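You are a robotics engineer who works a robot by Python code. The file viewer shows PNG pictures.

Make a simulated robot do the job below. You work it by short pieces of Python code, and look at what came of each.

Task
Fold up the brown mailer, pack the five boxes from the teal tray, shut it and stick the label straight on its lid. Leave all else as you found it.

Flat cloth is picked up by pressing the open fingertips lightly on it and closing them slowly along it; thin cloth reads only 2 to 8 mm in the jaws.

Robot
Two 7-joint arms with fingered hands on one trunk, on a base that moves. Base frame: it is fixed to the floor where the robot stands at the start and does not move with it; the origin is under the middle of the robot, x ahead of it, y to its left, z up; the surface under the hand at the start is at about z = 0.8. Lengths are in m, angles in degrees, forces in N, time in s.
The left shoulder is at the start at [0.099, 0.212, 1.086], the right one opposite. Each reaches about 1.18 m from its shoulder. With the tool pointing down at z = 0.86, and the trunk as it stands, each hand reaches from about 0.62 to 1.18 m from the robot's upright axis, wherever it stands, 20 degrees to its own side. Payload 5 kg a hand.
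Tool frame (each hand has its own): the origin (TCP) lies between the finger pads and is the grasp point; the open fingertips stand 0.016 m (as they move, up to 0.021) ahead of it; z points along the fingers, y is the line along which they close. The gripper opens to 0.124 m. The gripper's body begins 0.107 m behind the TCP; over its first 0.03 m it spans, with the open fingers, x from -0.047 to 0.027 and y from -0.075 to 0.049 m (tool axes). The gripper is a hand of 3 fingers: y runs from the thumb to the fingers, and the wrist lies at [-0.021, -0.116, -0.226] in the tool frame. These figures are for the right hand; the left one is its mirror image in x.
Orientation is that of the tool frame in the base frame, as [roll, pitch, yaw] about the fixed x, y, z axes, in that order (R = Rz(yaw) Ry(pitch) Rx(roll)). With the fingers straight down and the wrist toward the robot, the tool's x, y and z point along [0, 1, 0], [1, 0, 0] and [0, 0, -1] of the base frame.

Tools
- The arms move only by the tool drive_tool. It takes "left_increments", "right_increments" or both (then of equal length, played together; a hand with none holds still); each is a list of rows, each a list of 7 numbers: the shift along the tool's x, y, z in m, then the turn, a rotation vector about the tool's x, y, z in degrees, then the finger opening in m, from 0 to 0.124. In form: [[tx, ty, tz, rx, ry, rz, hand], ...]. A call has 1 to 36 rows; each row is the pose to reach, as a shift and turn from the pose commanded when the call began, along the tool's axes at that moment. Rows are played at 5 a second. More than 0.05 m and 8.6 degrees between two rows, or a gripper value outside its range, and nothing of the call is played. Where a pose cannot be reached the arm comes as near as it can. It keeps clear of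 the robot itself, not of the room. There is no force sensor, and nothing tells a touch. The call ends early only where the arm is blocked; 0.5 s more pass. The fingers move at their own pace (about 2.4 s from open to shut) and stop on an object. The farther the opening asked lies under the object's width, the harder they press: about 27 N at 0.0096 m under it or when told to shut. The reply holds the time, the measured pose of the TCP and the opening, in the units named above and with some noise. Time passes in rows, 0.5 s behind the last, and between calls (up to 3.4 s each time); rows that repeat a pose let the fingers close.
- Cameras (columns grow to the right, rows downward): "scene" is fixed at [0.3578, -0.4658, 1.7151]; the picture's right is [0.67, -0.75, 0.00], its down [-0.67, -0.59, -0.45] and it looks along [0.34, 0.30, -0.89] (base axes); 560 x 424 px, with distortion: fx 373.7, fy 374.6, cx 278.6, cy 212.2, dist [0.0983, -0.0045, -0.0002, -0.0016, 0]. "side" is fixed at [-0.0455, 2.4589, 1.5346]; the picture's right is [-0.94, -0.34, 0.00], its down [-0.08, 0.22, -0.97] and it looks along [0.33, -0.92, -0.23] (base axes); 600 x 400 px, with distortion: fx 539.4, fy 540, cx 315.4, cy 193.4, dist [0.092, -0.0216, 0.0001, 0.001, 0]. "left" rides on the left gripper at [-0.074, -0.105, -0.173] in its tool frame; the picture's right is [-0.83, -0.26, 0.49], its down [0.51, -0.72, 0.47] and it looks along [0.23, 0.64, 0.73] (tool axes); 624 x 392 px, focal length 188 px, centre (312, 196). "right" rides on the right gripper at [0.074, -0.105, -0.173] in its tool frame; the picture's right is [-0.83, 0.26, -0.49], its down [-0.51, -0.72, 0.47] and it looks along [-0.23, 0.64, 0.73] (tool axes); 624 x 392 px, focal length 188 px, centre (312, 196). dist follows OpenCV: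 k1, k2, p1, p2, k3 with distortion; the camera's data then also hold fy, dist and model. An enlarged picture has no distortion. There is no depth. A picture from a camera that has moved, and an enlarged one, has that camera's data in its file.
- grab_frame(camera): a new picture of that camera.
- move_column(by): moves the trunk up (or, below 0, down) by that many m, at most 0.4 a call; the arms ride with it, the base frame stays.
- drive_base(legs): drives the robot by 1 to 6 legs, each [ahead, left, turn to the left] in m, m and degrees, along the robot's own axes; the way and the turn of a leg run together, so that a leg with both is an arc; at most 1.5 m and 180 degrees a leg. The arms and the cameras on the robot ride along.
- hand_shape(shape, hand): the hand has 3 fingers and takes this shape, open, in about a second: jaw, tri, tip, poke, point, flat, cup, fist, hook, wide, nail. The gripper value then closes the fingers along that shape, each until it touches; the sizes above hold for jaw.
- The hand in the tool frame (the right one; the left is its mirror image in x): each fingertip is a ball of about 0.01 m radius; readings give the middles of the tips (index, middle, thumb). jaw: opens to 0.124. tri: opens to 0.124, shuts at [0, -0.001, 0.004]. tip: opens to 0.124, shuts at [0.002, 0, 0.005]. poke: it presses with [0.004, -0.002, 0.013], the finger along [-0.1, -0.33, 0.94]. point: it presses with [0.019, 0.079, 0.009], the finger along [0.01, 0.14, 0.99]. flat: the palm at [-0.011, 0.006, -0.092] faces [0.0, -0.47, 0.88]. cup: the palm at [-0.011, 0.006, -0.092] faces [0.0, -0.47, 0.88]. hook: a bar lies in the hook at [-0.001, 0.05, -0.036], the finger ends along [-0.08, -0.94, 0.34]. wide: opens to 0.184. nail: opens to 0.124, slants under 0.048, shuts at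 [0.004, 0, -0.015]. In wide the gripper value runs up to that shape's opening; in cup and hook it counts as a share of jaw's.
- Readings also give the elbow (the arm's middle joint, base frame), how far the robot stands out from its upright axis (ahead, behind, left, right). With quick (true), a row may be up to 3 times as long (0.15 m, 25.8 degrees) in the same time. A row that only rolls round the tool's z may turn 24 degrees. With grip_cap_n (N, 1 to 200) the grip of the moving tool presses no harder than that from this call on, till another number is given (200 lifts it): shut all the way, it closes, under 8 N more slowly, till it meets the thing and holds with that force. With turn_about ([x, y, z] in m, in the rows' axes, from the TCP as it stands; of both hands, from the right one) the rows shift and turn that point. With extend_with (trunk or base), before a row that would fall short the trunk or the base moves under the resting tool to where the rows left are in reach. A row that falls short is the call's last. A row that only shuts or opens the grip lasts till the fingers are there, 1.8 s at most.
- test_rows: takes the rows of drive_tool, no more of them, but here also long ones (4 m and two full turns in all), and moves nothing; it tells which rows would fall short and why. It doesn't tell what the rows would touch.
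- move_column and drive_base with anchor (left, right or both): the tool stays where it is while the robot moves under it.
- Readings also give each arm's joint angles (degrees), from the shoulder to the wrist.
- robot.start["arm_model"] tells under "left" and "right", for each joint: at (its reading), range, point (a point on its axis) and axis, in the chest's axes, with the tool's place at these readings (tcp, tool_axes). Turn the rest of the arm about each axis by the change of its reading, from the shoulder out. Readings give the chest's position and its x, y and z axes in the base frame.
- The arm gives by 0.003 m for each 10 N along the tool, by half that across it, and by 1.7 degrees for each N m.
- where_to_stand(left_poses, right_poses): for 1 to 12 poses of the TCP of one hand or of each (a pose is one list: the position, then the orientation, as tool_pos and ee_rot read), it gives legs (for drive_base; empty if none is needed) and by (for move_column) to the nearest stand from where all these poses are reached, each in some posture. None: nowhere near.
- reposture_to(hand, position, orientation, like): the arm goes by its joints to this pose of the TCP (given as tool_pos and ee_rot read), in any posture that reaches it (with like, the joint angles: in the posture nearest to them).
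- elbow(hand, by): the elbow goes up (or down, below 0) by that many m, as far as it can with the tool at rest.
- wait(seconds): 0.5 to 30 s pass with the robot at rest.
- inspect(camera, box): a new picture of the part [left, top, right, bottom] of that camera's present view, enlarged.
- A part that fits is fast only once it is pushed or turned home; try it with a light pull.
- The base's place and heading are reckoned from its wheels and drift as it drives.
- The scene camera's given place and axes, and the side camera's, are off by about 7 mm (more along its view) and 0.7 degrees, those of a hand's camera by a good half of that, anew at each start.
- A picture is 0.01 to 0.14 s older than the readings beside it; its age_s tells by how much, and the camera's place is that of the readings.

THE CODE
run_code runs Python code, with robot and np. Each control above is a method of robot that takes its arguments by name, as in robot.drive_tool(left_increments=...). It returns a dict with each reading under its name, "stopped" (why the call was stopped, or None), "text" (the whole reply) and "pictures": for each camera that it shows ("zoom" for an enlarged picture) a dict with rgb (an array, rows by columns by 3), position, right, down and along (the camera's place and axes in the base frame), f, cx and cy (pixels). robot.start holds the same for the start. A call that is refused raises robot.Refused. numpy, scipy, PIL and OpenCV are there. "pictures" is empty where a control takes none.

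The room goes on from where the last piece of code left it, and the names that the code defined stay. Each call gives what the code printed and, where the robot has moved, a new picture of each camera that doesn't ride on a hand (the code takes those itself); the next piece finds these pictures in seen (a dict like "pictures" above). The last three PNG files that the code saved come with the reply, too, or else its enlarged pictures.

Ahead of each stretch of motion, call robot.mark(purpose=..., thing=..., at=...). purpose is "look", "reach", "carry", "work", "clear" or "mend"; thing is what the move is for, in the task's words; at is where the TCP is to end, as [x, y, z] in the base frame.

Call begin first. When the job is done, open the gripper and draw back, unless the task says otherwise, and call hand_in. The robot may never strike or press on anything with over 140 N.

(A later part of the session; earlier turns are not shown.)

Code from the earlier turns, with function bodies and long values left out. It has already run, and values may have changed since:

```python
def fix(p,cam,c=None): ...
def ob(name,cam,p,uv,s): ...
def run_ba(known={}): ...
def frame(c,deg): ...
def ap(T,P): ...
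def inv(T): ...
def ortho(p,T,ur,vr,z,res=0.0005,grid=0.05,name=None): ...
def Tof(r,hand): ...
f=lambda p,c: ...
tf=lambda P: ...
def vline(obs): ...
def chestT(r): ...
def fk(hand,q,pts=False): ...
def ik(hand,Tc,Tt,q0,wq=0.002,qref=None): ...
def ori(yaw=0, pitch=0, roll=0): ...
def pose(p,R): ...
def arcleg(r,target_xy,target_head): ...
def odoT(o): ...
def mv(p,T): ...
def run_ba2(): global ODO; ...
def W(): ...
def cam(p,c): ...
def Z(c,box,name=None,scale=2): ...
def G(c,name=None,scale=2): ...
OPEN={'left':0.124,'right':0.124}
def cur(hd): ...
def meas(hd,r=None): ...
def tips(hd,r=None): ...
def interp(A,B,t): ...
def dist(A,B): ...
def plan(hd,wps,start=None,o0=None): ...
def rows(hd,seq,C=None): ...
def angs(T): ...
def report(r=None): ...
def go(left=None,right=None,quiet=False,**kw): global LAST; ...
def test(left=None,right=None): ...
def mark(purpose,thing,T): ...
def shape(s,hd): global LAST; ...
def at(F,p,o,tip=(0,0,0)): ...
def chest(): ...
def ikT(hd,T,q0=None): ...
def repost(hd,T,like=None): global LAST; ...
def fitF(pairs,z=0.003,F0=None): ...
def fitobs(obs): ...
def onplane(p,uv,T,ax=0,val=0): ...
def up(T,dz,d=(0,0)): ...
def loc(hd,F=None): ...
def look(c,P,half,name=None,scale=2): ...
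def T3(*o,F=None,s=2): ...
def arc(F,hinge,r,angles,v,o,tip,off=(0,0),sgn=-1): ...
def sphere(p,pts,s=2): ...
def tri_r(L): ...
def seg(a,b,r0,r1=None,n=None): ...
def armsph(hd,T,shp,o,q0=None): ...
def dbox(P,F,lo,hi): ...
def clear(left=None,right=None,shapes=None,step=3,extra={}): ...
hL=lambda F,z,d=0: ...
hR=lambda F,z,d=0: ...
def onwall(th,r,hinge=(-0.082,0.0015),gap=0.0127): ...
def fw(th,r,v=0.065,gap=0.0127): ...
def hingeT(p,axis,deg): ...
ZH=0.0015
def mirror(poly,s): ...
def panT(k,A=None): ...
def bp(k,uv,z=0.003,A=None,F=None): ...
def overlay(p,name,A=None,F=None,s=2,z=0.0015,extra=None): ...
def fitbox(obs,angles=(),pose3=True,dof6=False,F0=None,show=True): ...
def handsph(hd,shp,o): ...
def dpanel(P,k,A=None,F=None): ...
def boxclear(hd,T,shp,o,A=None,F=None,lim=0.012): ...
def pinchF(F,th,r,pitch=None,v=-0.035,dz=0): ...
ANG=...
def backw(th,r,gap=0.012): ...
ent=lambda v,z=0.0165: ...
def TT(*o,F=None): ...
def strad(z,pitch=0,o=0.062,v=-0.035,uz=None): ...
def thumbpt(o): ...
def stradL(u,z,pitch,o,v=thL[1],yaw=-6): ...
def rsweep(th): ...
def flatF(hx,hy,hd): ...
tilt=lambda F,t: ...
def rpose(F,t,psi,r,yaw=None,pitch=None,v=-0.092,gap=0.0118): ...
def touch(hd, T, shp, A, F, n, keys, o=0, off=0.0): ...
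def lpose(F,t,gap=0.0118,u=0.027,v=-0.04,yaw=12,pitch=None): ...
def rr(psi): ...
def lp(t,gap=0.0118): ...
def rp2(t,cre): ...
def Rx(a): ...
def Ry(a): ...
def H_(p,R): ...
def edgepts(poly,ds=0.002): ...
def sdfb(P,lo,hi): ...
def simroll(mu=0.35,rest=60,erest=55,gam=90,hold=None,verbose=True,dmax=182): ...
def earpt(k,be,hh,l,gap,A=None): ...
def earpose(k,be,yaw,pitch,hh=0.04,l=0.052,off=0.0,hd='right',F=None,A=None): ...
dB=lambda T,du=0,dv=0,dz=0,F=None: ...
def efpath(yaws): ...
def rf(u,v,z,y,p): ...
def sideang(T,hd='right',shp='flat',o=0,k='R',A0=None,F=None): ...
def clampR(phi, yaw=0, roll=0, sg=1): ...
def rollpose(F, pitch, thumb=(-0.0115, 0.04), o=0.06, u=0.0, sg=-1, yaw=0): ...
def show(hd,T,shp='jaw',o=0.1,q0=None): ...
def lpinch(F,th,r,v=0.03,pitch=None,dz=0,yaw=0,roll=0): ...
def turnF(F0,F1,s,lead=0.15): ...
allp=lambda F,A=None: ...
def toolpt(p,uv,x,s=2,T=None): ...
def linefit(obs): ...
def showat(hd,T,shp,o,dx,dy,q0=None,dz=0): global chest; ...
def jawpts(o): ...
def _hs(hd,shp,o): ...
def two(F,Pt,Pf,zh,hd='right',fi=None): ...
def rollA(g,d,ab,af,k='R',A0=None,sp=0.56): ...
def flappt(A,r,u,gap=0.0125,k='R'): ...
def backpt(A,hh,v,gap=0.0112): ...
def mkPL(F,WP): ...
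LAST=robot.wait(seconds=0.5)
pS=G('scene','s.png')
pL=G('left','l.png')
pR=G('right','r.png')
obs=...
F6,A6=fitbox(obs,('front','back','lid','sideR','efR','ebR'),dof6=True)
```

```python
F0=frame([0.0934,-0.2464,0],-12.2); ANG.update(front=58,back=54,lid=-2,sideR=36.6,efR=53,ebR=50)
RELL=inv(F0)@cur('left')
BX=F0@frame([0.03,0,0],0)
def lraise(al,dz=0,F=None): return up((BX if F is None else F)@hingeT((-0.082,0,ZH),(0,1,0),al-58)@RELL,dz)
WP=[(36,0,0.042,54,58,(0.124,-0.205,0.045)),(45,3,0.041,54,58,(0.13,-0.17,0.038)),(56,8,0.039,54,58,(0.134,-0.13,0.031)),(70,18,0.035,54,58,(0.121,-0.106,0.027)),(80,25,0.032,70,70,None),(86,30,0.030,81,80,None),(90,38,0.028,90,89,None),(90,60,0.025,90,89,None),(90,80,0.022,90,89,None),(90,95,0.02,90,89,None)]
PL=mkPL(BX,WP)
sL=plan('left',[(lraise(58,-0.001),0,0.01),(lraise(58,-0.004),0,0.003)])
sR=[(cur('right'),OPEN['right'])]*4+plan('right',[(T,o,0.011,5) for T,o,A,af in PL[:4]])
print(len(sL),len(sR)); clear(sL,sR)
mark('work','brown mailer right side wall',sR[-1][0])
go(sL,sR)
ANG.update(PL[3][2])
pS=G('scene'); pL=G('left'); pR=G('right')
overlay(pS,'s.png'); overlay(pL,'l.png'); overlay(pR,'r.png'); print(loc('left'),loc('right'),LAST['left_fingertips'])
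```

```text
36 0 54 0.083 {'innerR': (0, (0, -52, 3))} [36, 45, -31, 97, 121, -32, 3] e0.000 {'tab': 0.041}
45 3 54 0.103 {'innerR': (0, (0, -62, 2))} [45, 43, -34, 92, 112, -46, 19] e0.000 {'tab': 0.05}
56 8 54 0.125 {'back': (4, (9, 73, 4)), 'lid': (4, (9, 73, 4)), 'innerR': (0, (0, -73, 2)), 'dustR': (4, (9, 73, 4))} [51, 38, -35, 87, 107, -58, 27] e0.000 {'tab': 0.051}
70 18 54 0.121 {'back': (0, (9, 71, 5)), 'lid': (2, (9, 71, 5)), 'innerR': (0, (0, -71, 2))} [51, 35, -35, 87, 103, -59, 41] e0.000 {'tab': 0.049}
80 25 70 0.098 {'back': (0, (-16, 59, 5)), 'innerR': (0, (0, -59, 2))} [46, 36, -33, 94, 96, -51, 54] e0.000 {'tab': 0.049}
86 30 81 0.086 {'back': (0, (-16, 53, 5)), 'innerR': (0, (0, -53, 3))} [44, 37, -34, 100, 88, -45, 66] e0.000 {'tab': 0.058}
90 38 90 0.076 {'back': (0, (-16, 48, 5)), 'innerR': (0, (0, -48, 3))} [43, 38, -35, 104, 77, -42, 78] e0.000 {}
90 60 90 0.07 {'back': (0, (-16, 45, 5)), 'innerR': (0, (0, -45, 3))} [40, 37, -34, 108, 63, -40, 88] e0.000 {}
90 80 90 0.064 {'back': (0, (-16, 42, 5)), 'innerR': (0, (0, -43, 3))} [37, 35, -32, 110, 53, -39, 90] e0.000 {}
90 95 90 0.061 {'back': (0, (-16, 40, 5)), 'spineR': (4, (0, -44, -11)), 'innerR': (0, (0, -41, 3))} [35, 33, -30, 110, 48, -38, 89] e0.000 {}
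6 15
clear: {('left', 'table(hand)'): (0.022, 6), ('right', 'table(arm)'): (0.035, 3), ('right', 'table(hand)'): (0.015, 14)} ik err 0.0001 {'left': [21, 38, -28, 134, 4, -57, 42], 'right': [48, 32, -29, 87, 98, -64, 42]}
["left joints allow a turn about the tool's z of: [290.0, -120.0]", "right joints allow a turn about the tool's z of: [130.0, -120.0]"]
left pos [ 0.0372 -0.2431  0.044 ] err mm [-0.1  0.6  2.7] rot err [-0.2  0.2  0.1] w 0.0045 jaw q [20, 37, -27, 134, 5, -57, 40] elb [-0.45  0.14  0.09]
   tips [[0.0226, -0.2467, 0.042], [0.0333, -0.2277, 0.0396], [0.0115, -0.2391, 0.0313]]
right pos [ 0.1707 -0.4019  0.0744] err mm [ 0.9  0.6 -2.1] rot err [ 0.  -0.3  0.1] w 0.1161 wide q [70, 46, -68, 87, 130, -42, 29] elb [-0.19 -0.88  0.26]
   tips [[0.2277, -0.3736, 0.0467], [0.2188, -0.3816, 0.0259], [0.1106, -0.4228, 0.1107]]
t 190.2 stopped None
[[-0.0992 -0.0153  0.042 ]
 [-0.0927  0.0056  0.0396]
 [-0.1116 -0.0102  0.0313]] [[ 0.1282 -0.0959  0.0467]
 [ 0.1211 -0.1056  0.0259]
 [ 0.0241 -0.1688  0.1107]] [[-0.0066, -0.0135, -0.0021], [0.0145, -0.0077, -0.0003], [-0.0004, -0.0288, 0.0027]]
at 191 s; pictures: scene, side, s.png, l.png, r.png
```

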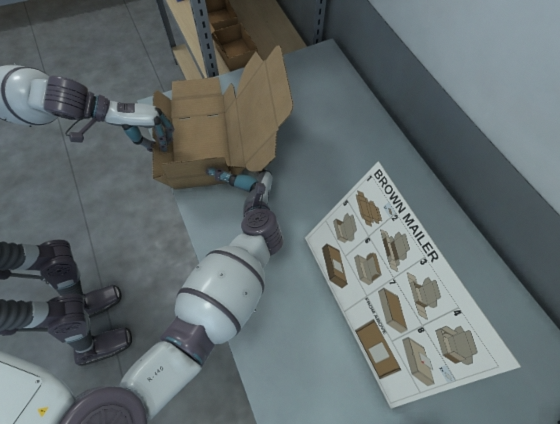

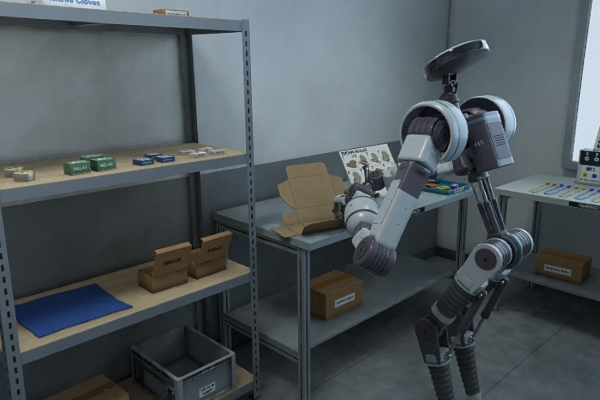

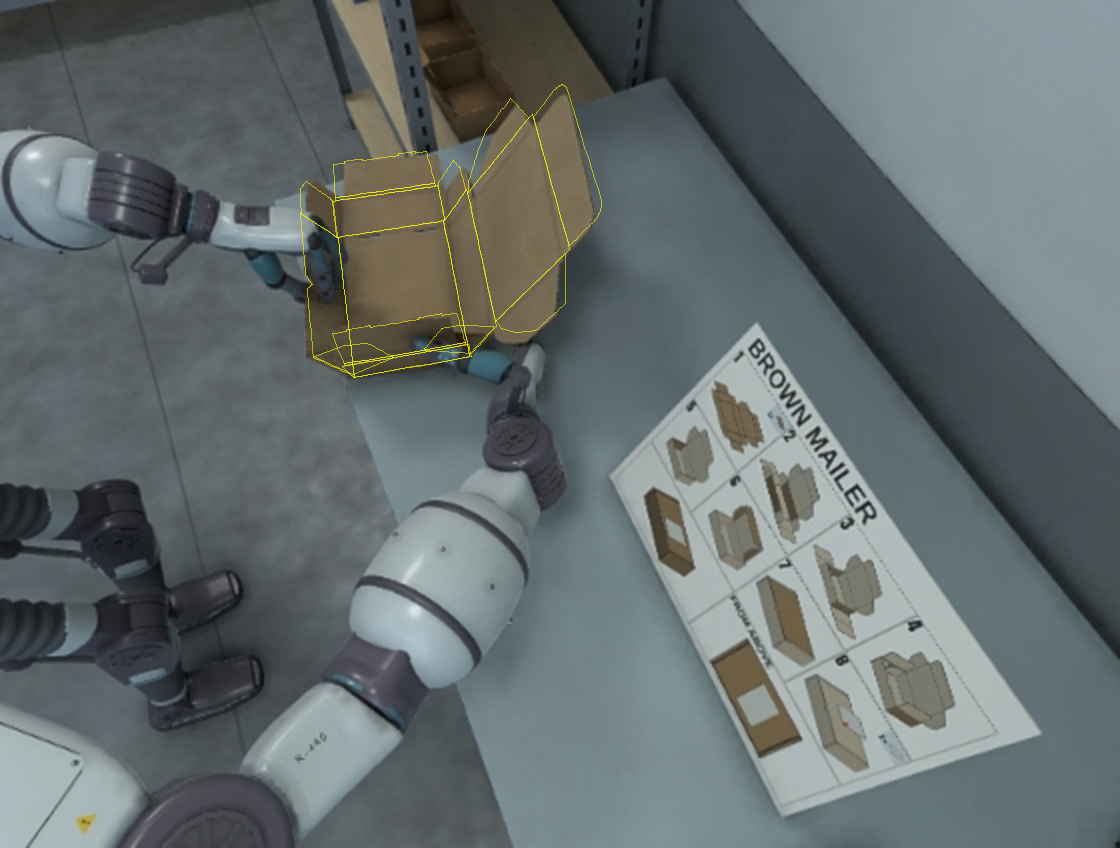

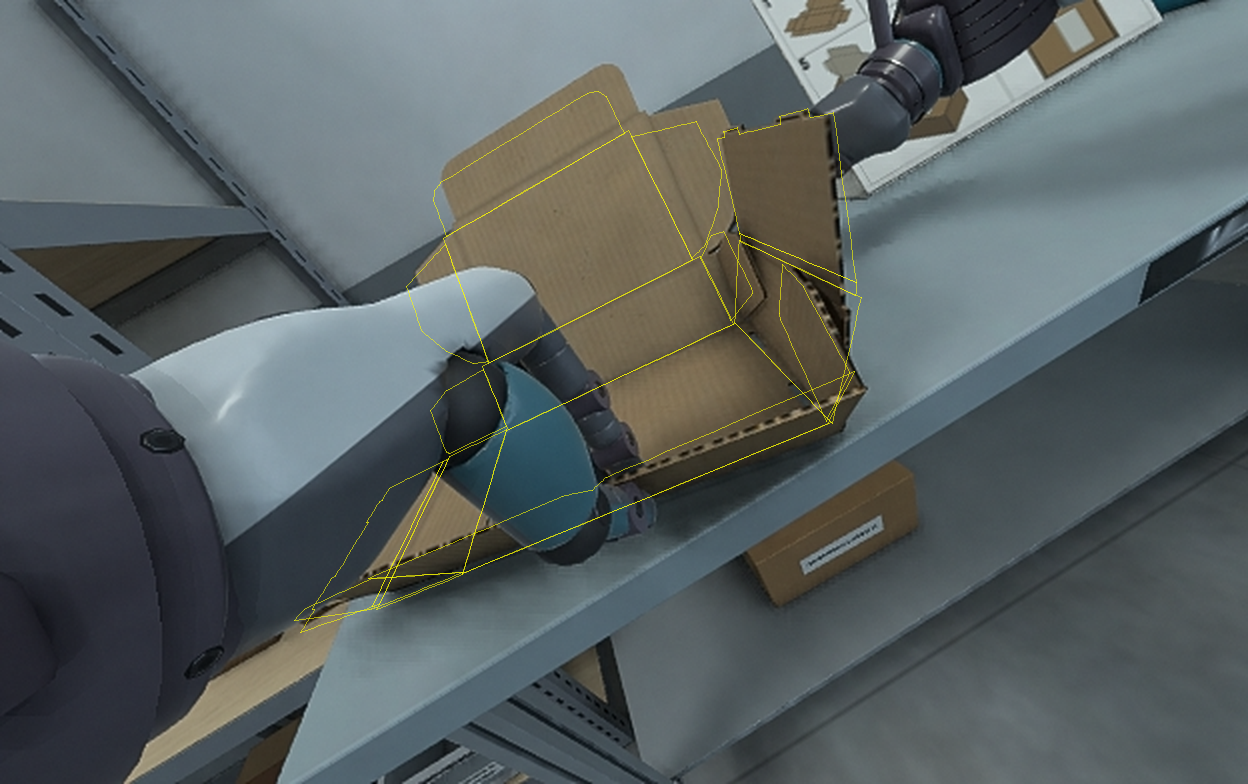

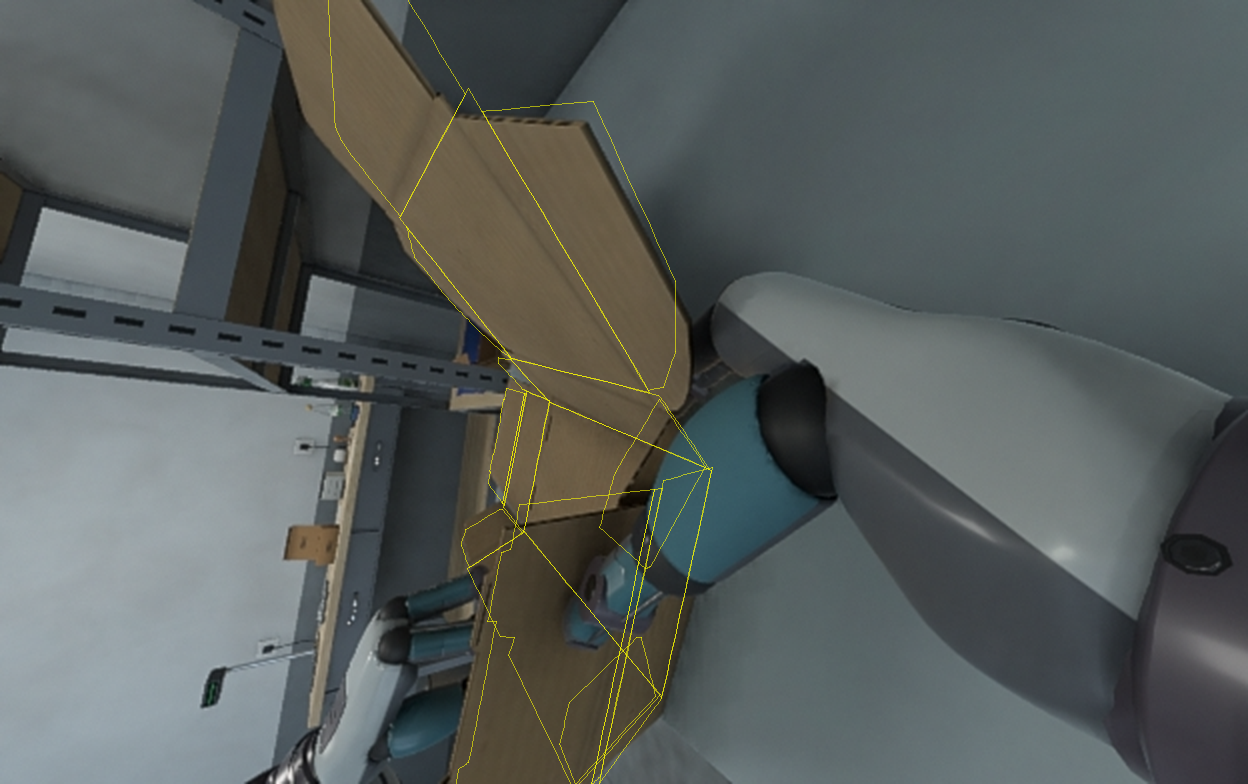

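```python
pS2=look('scene',ap(BX,(0,0,0.05)),0.3,'z1.png')
obs=[('innerL',(-0.0755,0.279),pS,(343,163),2),('innerL',(0.0755,0.279),pS,(436,156),2),
('base',(-0.06,0.1218),pS,(359,237),2),('base',(0.06,0.1218),pS,(437,230),2),('base',(0.081,-0.127),pL,(738,327),2),('base',(-0.082,-0.128,0),pL,(843,430),2),('front',(-0.154,-0.126),pL,(864,391),2),('front',(-0.154,-0.126),pS,(306,356),2),
('lid',(0.155,-0.119),pL,(709,254),2),('dustR',(0.285,-0.1805),pL,(717,100),2),('dustR',(0.285,-0.1805),pS,(550,314),2),('dustL',(0.285,0.1805),pS,(514,103),2),('dustR',(0.285,-0.1805),pR,(584,122),2),('innerR',(-0.0755,-0.279),pL,(828,114),2),('innerR',(0.0755,-0.279),pL,(722,135),2),('innerR',(0.0755,-0.279),pR,(505,527),2),('ebR',(0.087,-0.201),pL,(765,299),2),('efR',(-0.136,-0.202),pL,(786,266),2)]
ANG.update(spineR=4,innerR=4)
F_,A_=fitbox(obs,('front','back','lid','sideR','innerR','efR','ebR'))
F6,A6=fitbox(obs,('front','back','lid','sideR','innerR','efR','ebR'),dof6=True)
overlay(pS,'s.png',A_,F_);overlay(pL,'l.png',A_,F_); print(loc('right',F_),loc('left',F_))
```

```text
pose [ 0.1218 -0.2574 -0.    ] [ -0.    0.  -15.6] {'front': np.float64(54.5), 'back': np.float64(58.7), 'lid': np.float64(-6.7), 'sideR': np.float64(76.6), 'innerR': np.float64(5.9), 'efR': np.float64(84.3), 'ebR': np.float64(82.4)} res mm [1.  4.  2.  2.3 9.1 2.5 0.9 1.9 2.3 2.4 1.9 1.4 3.3 1.2 0.9 1.9 0.7 1.3]
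pose [ 0.1219 -0.2572 -0.0007] [ -0.2   0.4 -15.6] {'front': np.float64(53.9), 'back': np.float64(58.7), 'lid': np.float64(-5.9), 'sideR': np.float64(80.0), 'innerR': np.float64(-2.1), 'efR': np.float64(84.0), 'ebR': np.float64(82.1)} res mm [1.2 3.1 1.9 1.6 8.6 2.6 0.8 1.6 1.9 3.2 1.7 1.4 3.9 1.8 0.7 2.4 0.4 1.1]
[[ 0.1332 -0.0835  0.0467]
 [ 0.1268 -0.0935  0.0259]
 [ 0.0336 -0.1623  0.1107]] [[-0.0984 -0.0163  0.042 ]
 [-0.0932  0.0049  0.0396]
 [-0.1112 -0.012   0.0313]]
at 191 s; pictures: z1.png, s.png, l.png
```

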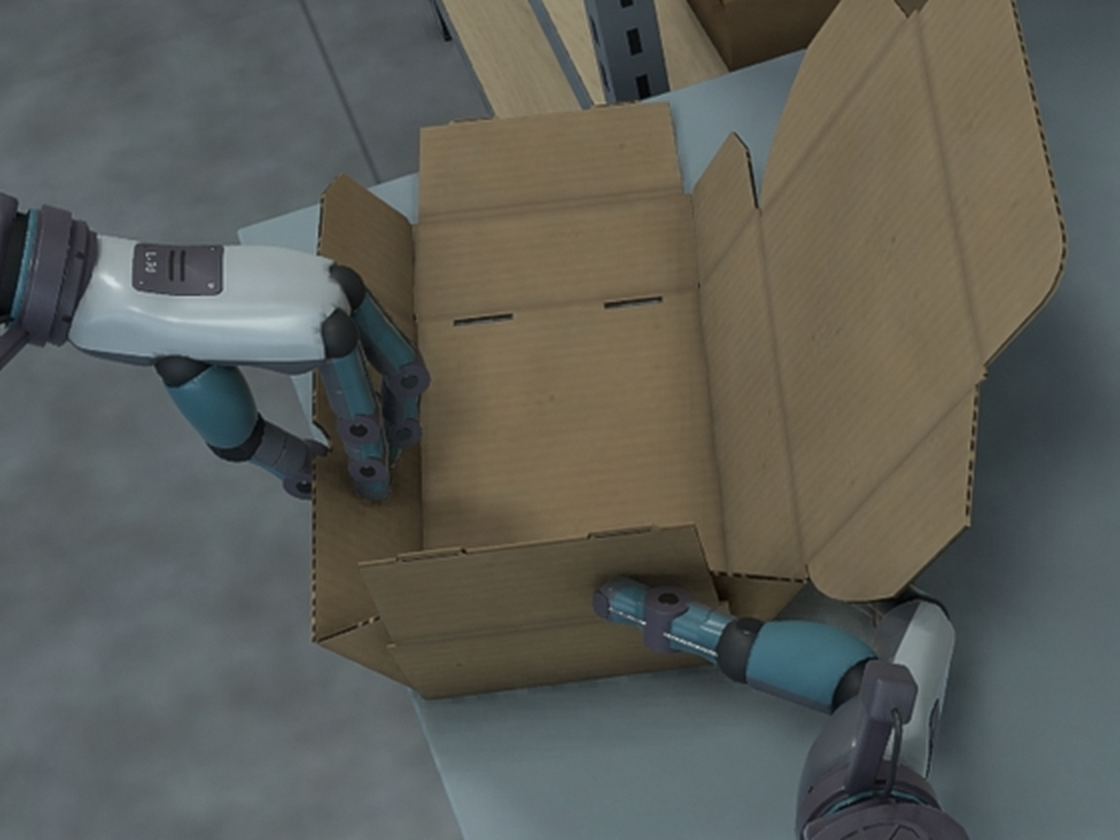

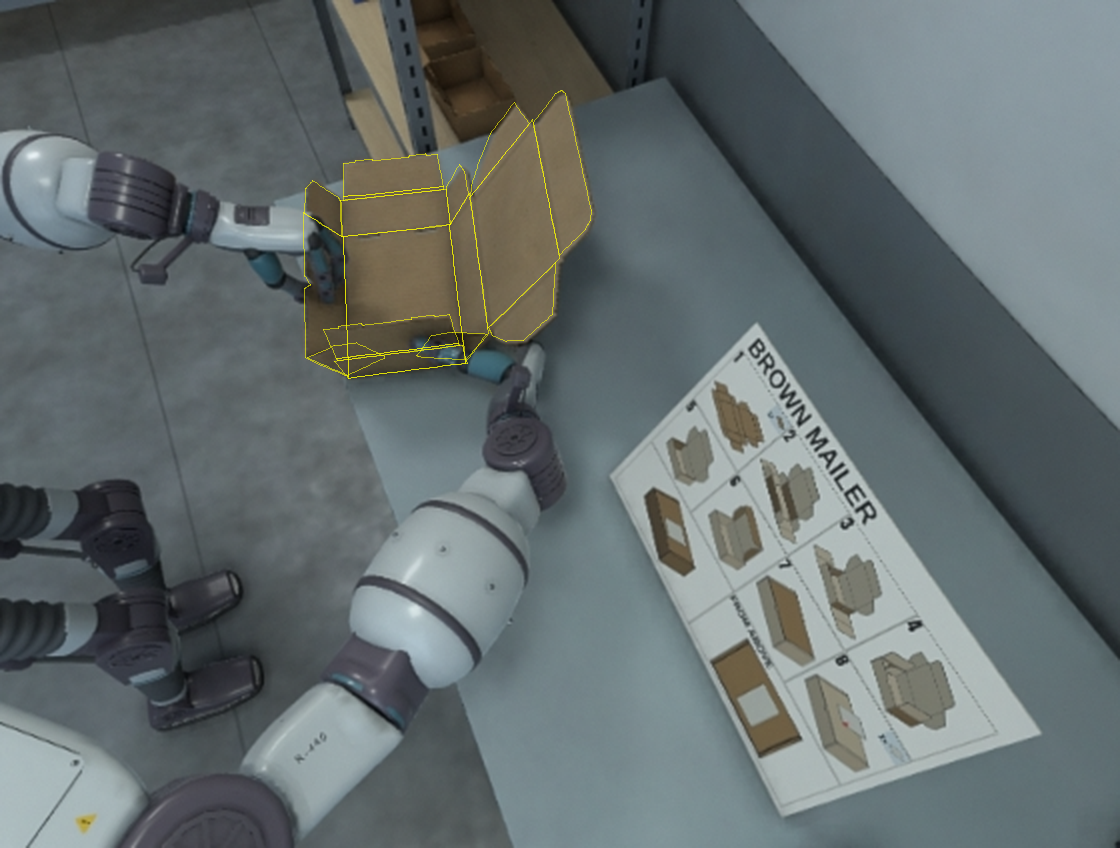

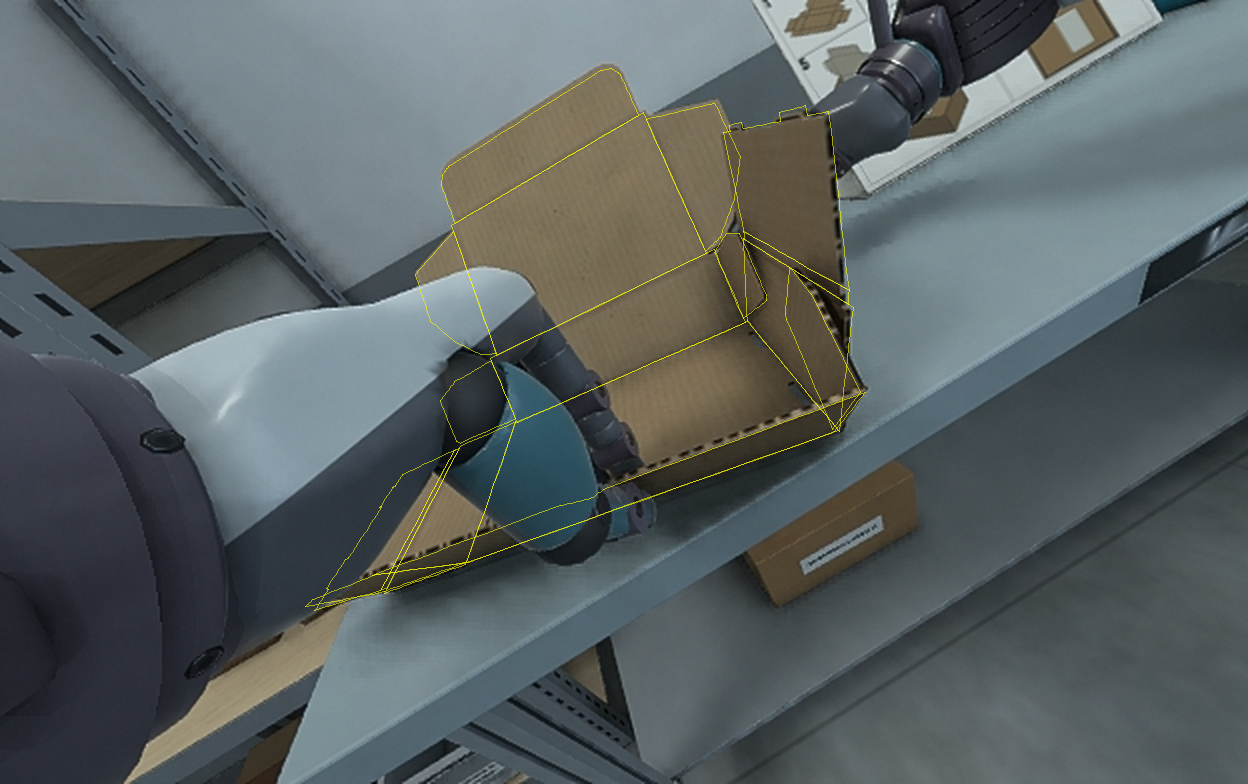

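```python
BX=F_.copy(); ANG.update(front=54.5,back=58.7,lid=-5,sideR=77,spineR=5,innerR=4,efR=84,ebR=82)
RELL=inv(BX)@cur('left'); AL0=54.5
def lraise(al,dz=0,F=None): return up((BX if F is None else F)@hingeT((-0.082,0,ZH),(0,1,0),al-AL0)@RELL,dz)
def rdual(g,d,r_,ab,zt,ut=0.033,vf=-0.096,hh=0.04,dzt=0):
    A=rollA(g,d,ab,89);return two(BX,flappt(A,r_,ut)+[0,0,dzt],backpt(A,hh,vf),(-0.1,1,zt),fi=1)
st=[(78,10,0.035,58,-0.48,54.5),(82,14,0.033,68,-0.44,65),(86,19,0.031,80,-0.37,78),(90,26,0.029,93,-0.3,91)]
keyR=[rdual(g,d,r_,ab,zt) for g,d,r_,ab,zt,af in st]; keyL=[lraise(af,-0.001*i/3) for i,(g,d,r_,ab,zt,af) in enumerate(st)]
def both(keyL,keyR,ns,oL=0.0):
    sL=[];sR=[];a=cur('left');b,ob_=cur('right'),OPEN['right']
    for TL_,(TR_,o),n in zip(keyL,keyR,ns):
        for s in np.linspace(0,1,n+1)[1:]: sL.append((interp(a,TL_,s),oL));sR.append((interp(b,TR_,s),ob_+(o-ob_)*s))
        a,b,ob_=TL_,TR_,o
    return sL,sR
sL,sR=both(keyL,keyR,[2,3,3,4])
print([round(o,4) for T,o in sR]); print(dist(cur('right'),keyR[0][0]))
for (T,o),(g,d,r_,ab,zt,af) in zip(keyR,st): print(boxclear('right',T,'wide',o,rollA(g,d,min(ab,90),af),BX,0.006))
clear(sL,sR); test(sL,sR)
```

```text
[np.float64(0.1156), np.float64(0.1101), np.float64(0.1064), np.float64(0.1028), np.float64(0.0991), np.float64(0.0949), np.float64(0.0908), np.float64(0.0866), np.float64(0.0834), np.float64(0.0801), np.float64(0.0769), np.float64(0.0737)]
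(np.float64(0.007703722485043781), np.float64(6.903460597457277))
{'back': (-2, (9, 65, 5)), 'lid': (3, (9, 65, 5)), 'innerR': (0, (0, -65, 2))}
{'back': (0, (-16, 60, 5)), 'innerR': (0, (0, -60, 2))}
{'back': (0, (-16, 53, 5)), 'innerR': (0, (0, -54, 3))}
{'back': (-2, (-16, 47, 5)), 'innerR': (0, (0, -47, 3))}
clear: {('left', 'table(hand)'): (0.015, 11), ('right', 'table(arm)'): (0.047, 6), ('right', 'table(hand)'): (0.015, 0)} ik err 0.0 {'left': [57, 41, -50, 120, 41, -87, 49], 'right': [43, 39, -36, 99, 96, -41, 65]}
left_increments 12 every row is in reach
left fingertips at the last pose, as now bent (base frame): [[0.657, 0.19, 0.84], [0.674, 0.205, 0.835], [0.647, 0.204, 0.839]]
right_increments 12 every row is in reach
right fingertips at the last pose, as now bent (base frame): [[0.758, 0.017, 0.849], [0.746, 0.021, 0.829], [0.653, 0.045, 0.925]]
at 191 s; pictures: scene, side
```

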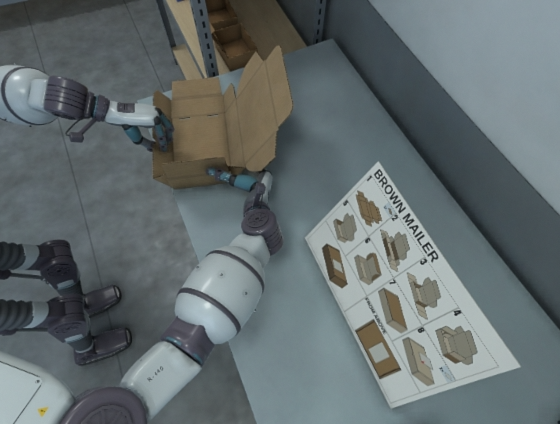

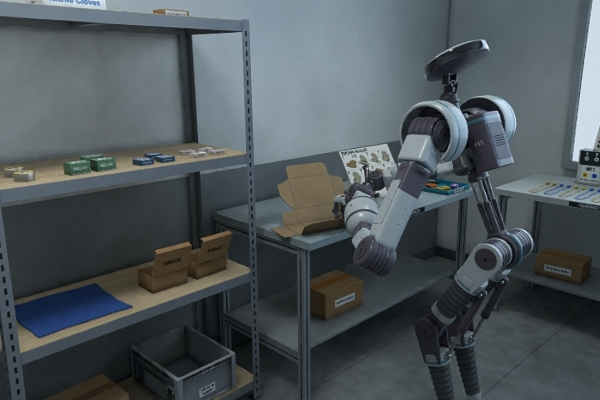

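```python
mark('work','brown mailer front, back and right side walls',sR[-1][0])
go(sL,sR)
ANG.update(rollA(90,26,88,88))
pS=G('scene'); pL=G('left'); pR=G('right')
overlay(pS,'s.png'); overlay(pL,'l.png'); overlay(pR,'r.png'); print(loc('left'),loc('right'),LAST['left_fingertips'],LAST['right_fingertips'])
```

```text
["left joints allow a turn about the tool's z of: [220.0, -30.0]", "right joints allow a turn about the tool's z of: [150.0, -190.0]"]
left pos [ 0.0617 -0.2494  0.0376] err mm [1.1 0.8 3.3] rot err [-0.3  0.2  0.5] w 0.0056 jaw q [45, 30, -33, 120, 33, -97, 36] elb [-0.27  0.08  0.1 ]
   tips [[0.0485, -0.2535, 0.0438], [0.0561, -0.234, 0.0398], [0.0336, -0.2449, 0.0428]]
right pos [ 0.1566 -0.3852  0.0836] err mm [-0.4 -1.6  0.1] rot err [0.2 0.  0.1] w 0.1095 wide q [67, 51, -72, 99, 130, -20, 46] elb [-0.23 -0.91  0.26]
   tips [[0.207, -0.371, 0.0518], [0.1974, -0.373, 0.0317], [0.1104, -0.3884, 0.1189]]
t 193.4 stopped None
[[-0.0716 -0.0158  0.0438]
 [-0.0695  0.005   0.0398]
 [-0.0883 -0.0116  0.0428]] [[ 0.1126 -0.0865  0.0518]
 [ 0.1039 -0.091   0.0317]
 [ 0.0242 -0.1292  0.1189]] [[-0.0066, -0.0135, -0.0021], [0.0141, -0.0086, -0.0012], [-0.0004, -0.0288, 0.0027]] [[0.007, 0.0605, 0.0063], [-0.0148, 0.0653, 0.0048], [-0.0011, -0.0581, 0.0043]]
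at 193 s; pictures: scene, side, s.png, l.png, r.png
```

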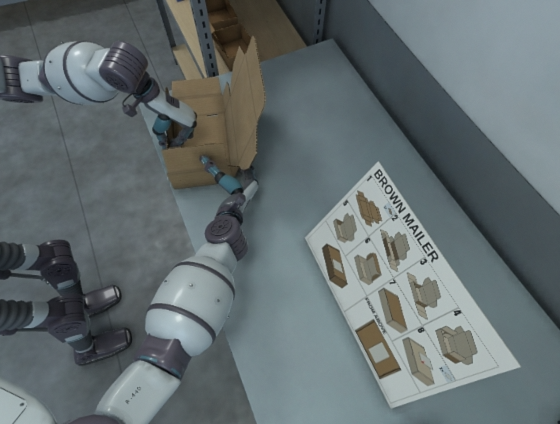

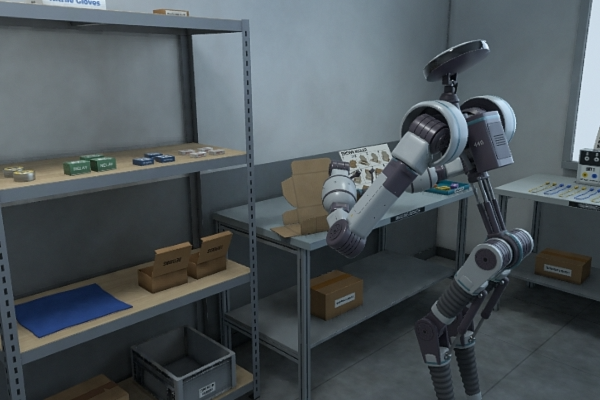

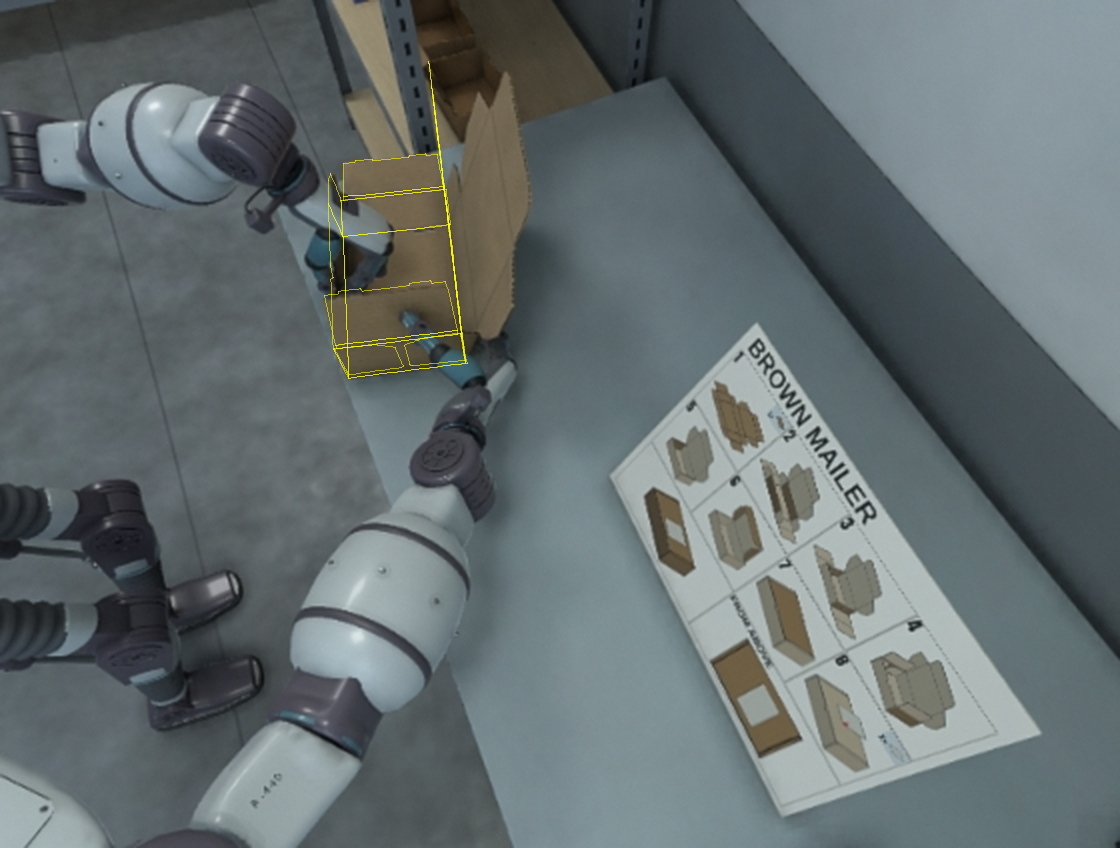

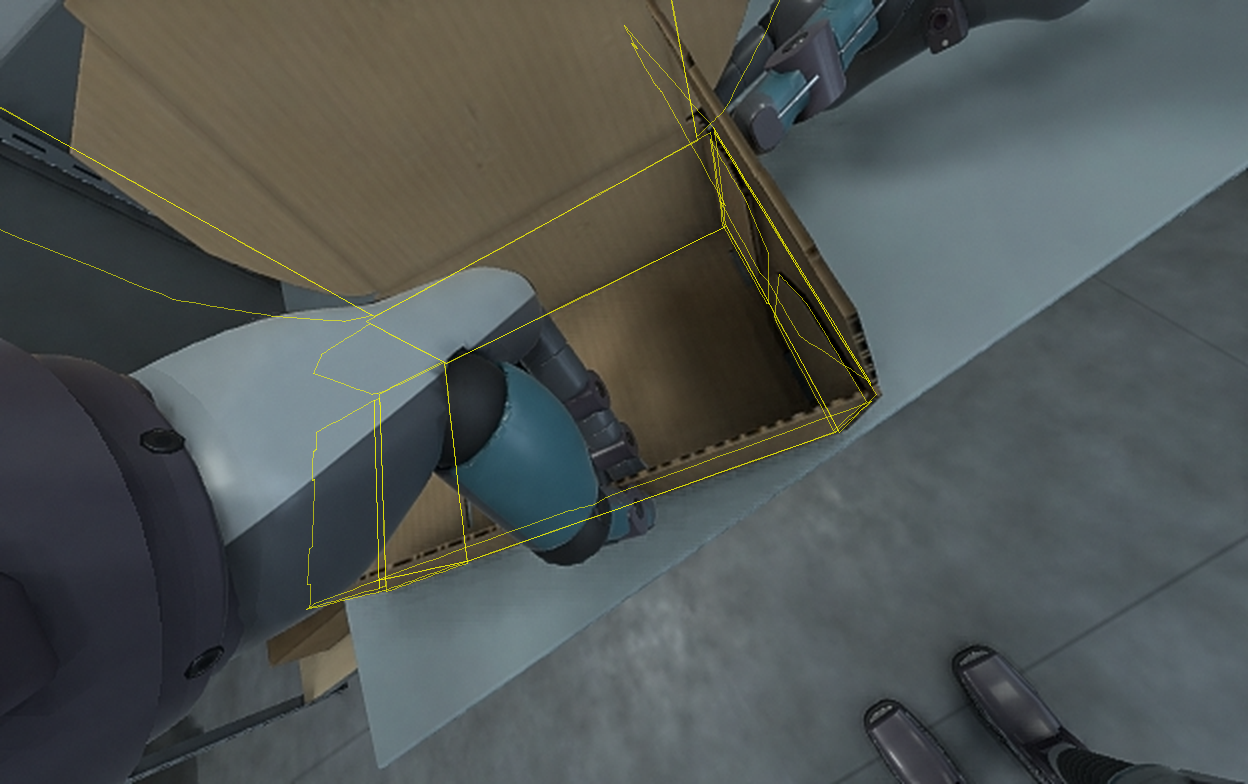

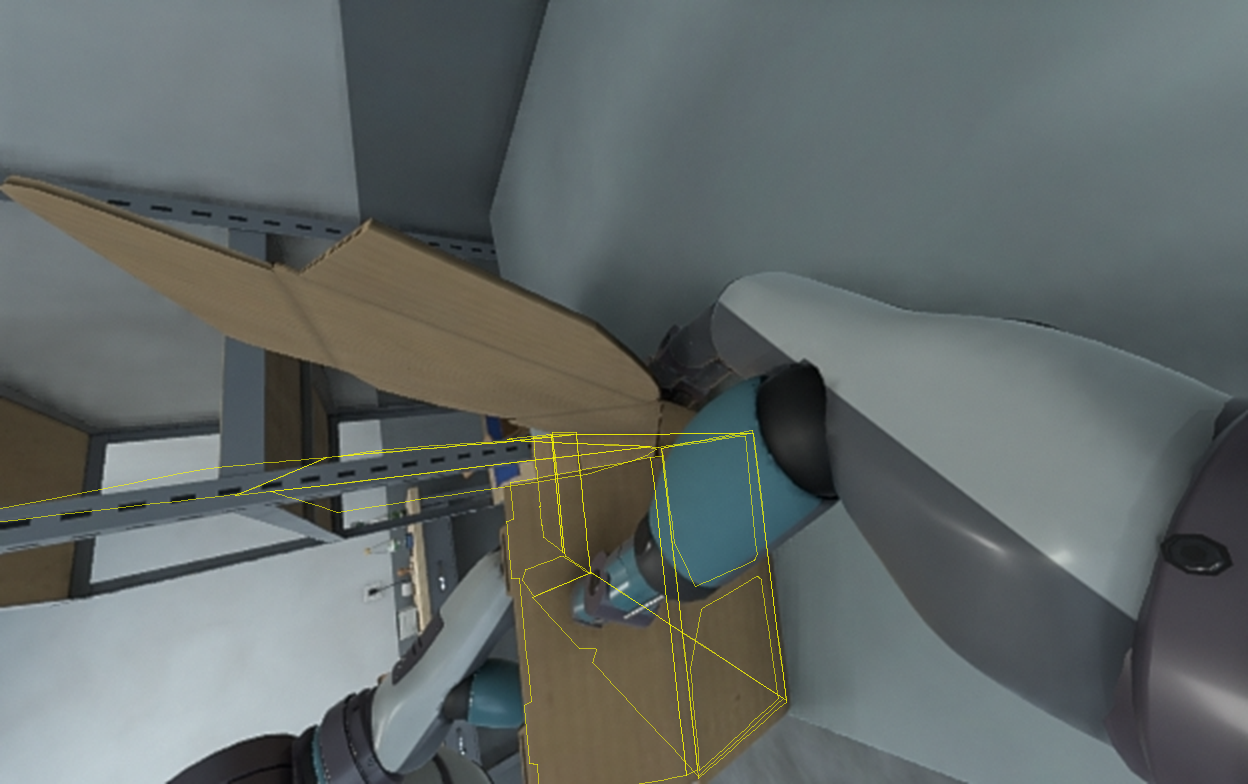

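```python
obs=[('innerL',(-0.0755,0.279),pS,(343,163),2),('innerL',(0.0755,0.279),pS,(436,156),2),('base',(0.081,-0.127),pL,(725,227),2),('front',(-0.154,-0.126),pL,(873,391),2),('lid',(0.155,-0.119),pL,(692,119),2),('lid',(0.155,-0.119),pR,(657,401),2),('dustR',(0.285,-0.1805),pR,(370,220),2),('dustR',(0.285,-0.1805),pS,(513,302),2),('dustL',(0.285,0.1805),pS,(478,92),2),('innerR',(0.0755,-0.279),pR,(503,487),2),('base',(-0.082,-0.128,0),pR,(788,706),2),('base',(-0.082,-0.128,0),pS,(349,376),2),('innerR',(-0.0755,-0.279),pS,(324,297),2),('sideR',(-0.083,-0.2015),pL,(880,392),2)]
ANG.update(back=72,spineR=12,innerR=10)
F_,A_=fitbox(obs,('front','back','lid','sideR','innerR'))
def rigid(F,Pt,Pf,zh,hd='right',fi=1):
    tp=np.array(LAST[hd+'_fingertips']);a,b=tp[2],tp[fi];S=np.linalg.norm(b-a);Pt=np.array(Pt,float);Pf=np.array(Pf,float)
    Pt[0]=Pf[0]-np.sqrt(S**2-((Pt-Pf)[1:]**2).sum())
    def bas(y,z): y=y/np.linalg.norm(y);z=z-y*(y@z);z=z/np.linalg.norm(z);return np.c_[np.cross(y,z),y,z]
    R=bas(Pf-Pt,np.array(zh,float))@bas(b-a,np.array([0,0,1.])).T
    return F@pose(Pt-R@a,R),Pt
print(loc('right',F_), angs(inv(F_)@cur('right')))
for ab,d,r_,hh in [(82,24,0.034,0.036),(93,28,0.033,0.037),(93,50,0.03,0.035),(93,75,0.026,0.032),(93,95,0.023,0.03)]:
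    A=rollA(90,d,ab,89);T,Pt=rigid(F_,flappt(A,r_,0),backpt(A,hh,-0.09),(-0.1,1,-0.28));A['back']=min(ab,90)
    print(Pt.round(3),angs(inv(F_)@T),boxclear('right',T,'wide',0.104,A,F_,0.008),show('right',T,'wide',0.104))
clear(None,[(T,0.104)])
```

```text
pose [ 0.121  -0.2581  0.    ] [ -0.    0.  -15.4] {'front': np.float64(89.7), 'back': np.float64(67.7), 'lid': np.float64(1.7), 'sideR': np.float64(89.8), 'innerR': np.float64(10.3)} res mm [1.  3.  1.4 1.1 3.3 2.1 4.  5.4 1.7 3.1 3.  4.6 1.2 1.8]
[[ 0.1128 -0.0861  0.0518]
 [ 0.1041 -0.0905  0.0317]
 [ 0.0243 -0.1284  0.1189]] z[-0.39  0.92  0.03] y[ 0.71  0.32 -0.62]
[ 0.01  -0.124  0.117] z[-0.38  0.92 -0.03] y[ 0.76  0.3  -0.57] {'back': (-3, (-16, 62, 5)), 'innerR': (4, (0, -62, 2))} [63, 51, -68, 102, 113, -19, 58] e0.000 {}
[-0.002 -0.122  0.116] z[-0.37  0.93 -0.06] y[ 0.8   0.28 -0.53] {'back': (-5, (-16, 62, 5)), 'innerR': (4, (0, -62, 2))} [67, 53, -74, 105, 109, -14, 60] e0.000 {}
[-0.008 -0.11   0.11 ] z[-0.29  0.95 -0.14] y[ 0.85  0.19 -0.49] {'back': (-5, (-16, 62, 5)), 'innerR': (4, (0, -62, 2))} [98, 52, -114, 109, 121, 10, 59] e0.000 {}
[-0.015 -0.102  0.099] z[-0.22  0.96 -0.2 ] y[ 0.9   0.12 -0.42] {'back': (-5, (-16, 62, 5)), 'sideR': (7, (-16, 70, -30)), 'innerR': (3, (0, -62, 2))} [101, 50, -120, 111, 135, 19, 44] e0.000 {}
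[-0.019 -0.099  0.089] z[-0.19  0.96 -0.22] y[ 0.93  0.1  -0.36] {'back': (-5, (-16, 62, 5)), 'sideR': (6, (-17, 69, -37)), 'spineR': (3, (0, -56, -18)), 'innerR': (3, (0, -56, -18))} [99, 50, -119, 112, 138, 23, 37] e0.000 {}
clear: {('right', 'table(hand)'): (0.022, 0), 'LR': (0.071, 0)} ik err 0.0001 {'left': [52, 37, -42, 120, 37, -91, 44], 'right': [99, 50, -119, 112, 138, 23, 37]}
at 193 s; pictures: none, as the robot has not moved
```

```python
BX=F_.copy()
def rr_(ab,d,r_,hh,zt=-0.28,vf=-0.09):
    A=rollA(90,d,ab,89);return rigid(BX,flappt(A,r_,0,gap=0.0115),backpt(A,hh,vf),(-0.1,1,zt))[0]
sR=plan('right',[(rr_(82,24,0.034,0.036),None,0.004,2),(rr_(94,28,0.033,0.037),None,0.004,2)])
print(len(sR))
mark('work','brown mailer back wall',sR[-1][0])
go(None,sR)
ANG.update(rollA(90,28,88,89))
pS=G('scene'); pL=G('left'); pR=G('right')
overlay(pS,'s.png'); overlay(pL,'l.png'); overlay(pR,'r.png'); print(loc('left'),loc('right'),LAST['right_fingertips'])
```

```text
7
["right joints allow a turn about the tool's z of: [160.0, -200.0]"]
left pos [ 0.0591 -0.2498  0.0367] err mm [-1.6  0.4  2.4] rot err [-0.2 -0.   0.3] w 0.0057 jaw q [45, 30, -33, 120, 33, -97, 36] elb [-0.28  0.08  0.1 ]
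   tips [[0.0456, -0.2548, 0.0433], [0.0535, -0.2343, 0.0389], [0.0291, -0.2453, 0.0417]]
right pos [ 0.1377 -0.3778  0.0851] err mm [ 1.5 -2.8 -1.3] rot err [-0.1  0.  -0.1] w 0.1095 wide q [75, 54, -84, 105, 120, -8, 53] elb [-0.22 -0.93  0.3 ]
   tips [[0.1921, -0.3679, 0.0587], [0.1865, -0.3712, 0.0371], [0.0887, -0.3753, 0.1159]]
t 195.2 stopped None
[[-0.0735 -0.0168  0.0433]
 [-0.0714  0.0051  0.0389]
 [-0.092  -0.012   0.0417]] [[ 0.0976 -0.087   0.0587]
 [ 0.0931 -0.0917  0.0371]
 [-0.0001 -0.1216  0.1159]] [[0.007, 0.0605, 0.0063], [-0.0146, 0.067, 0.0051], [0.0009, -0.0577, 0.0052]]
at 195 s; pictures: scene, side, s.png, l.png, r.png
```

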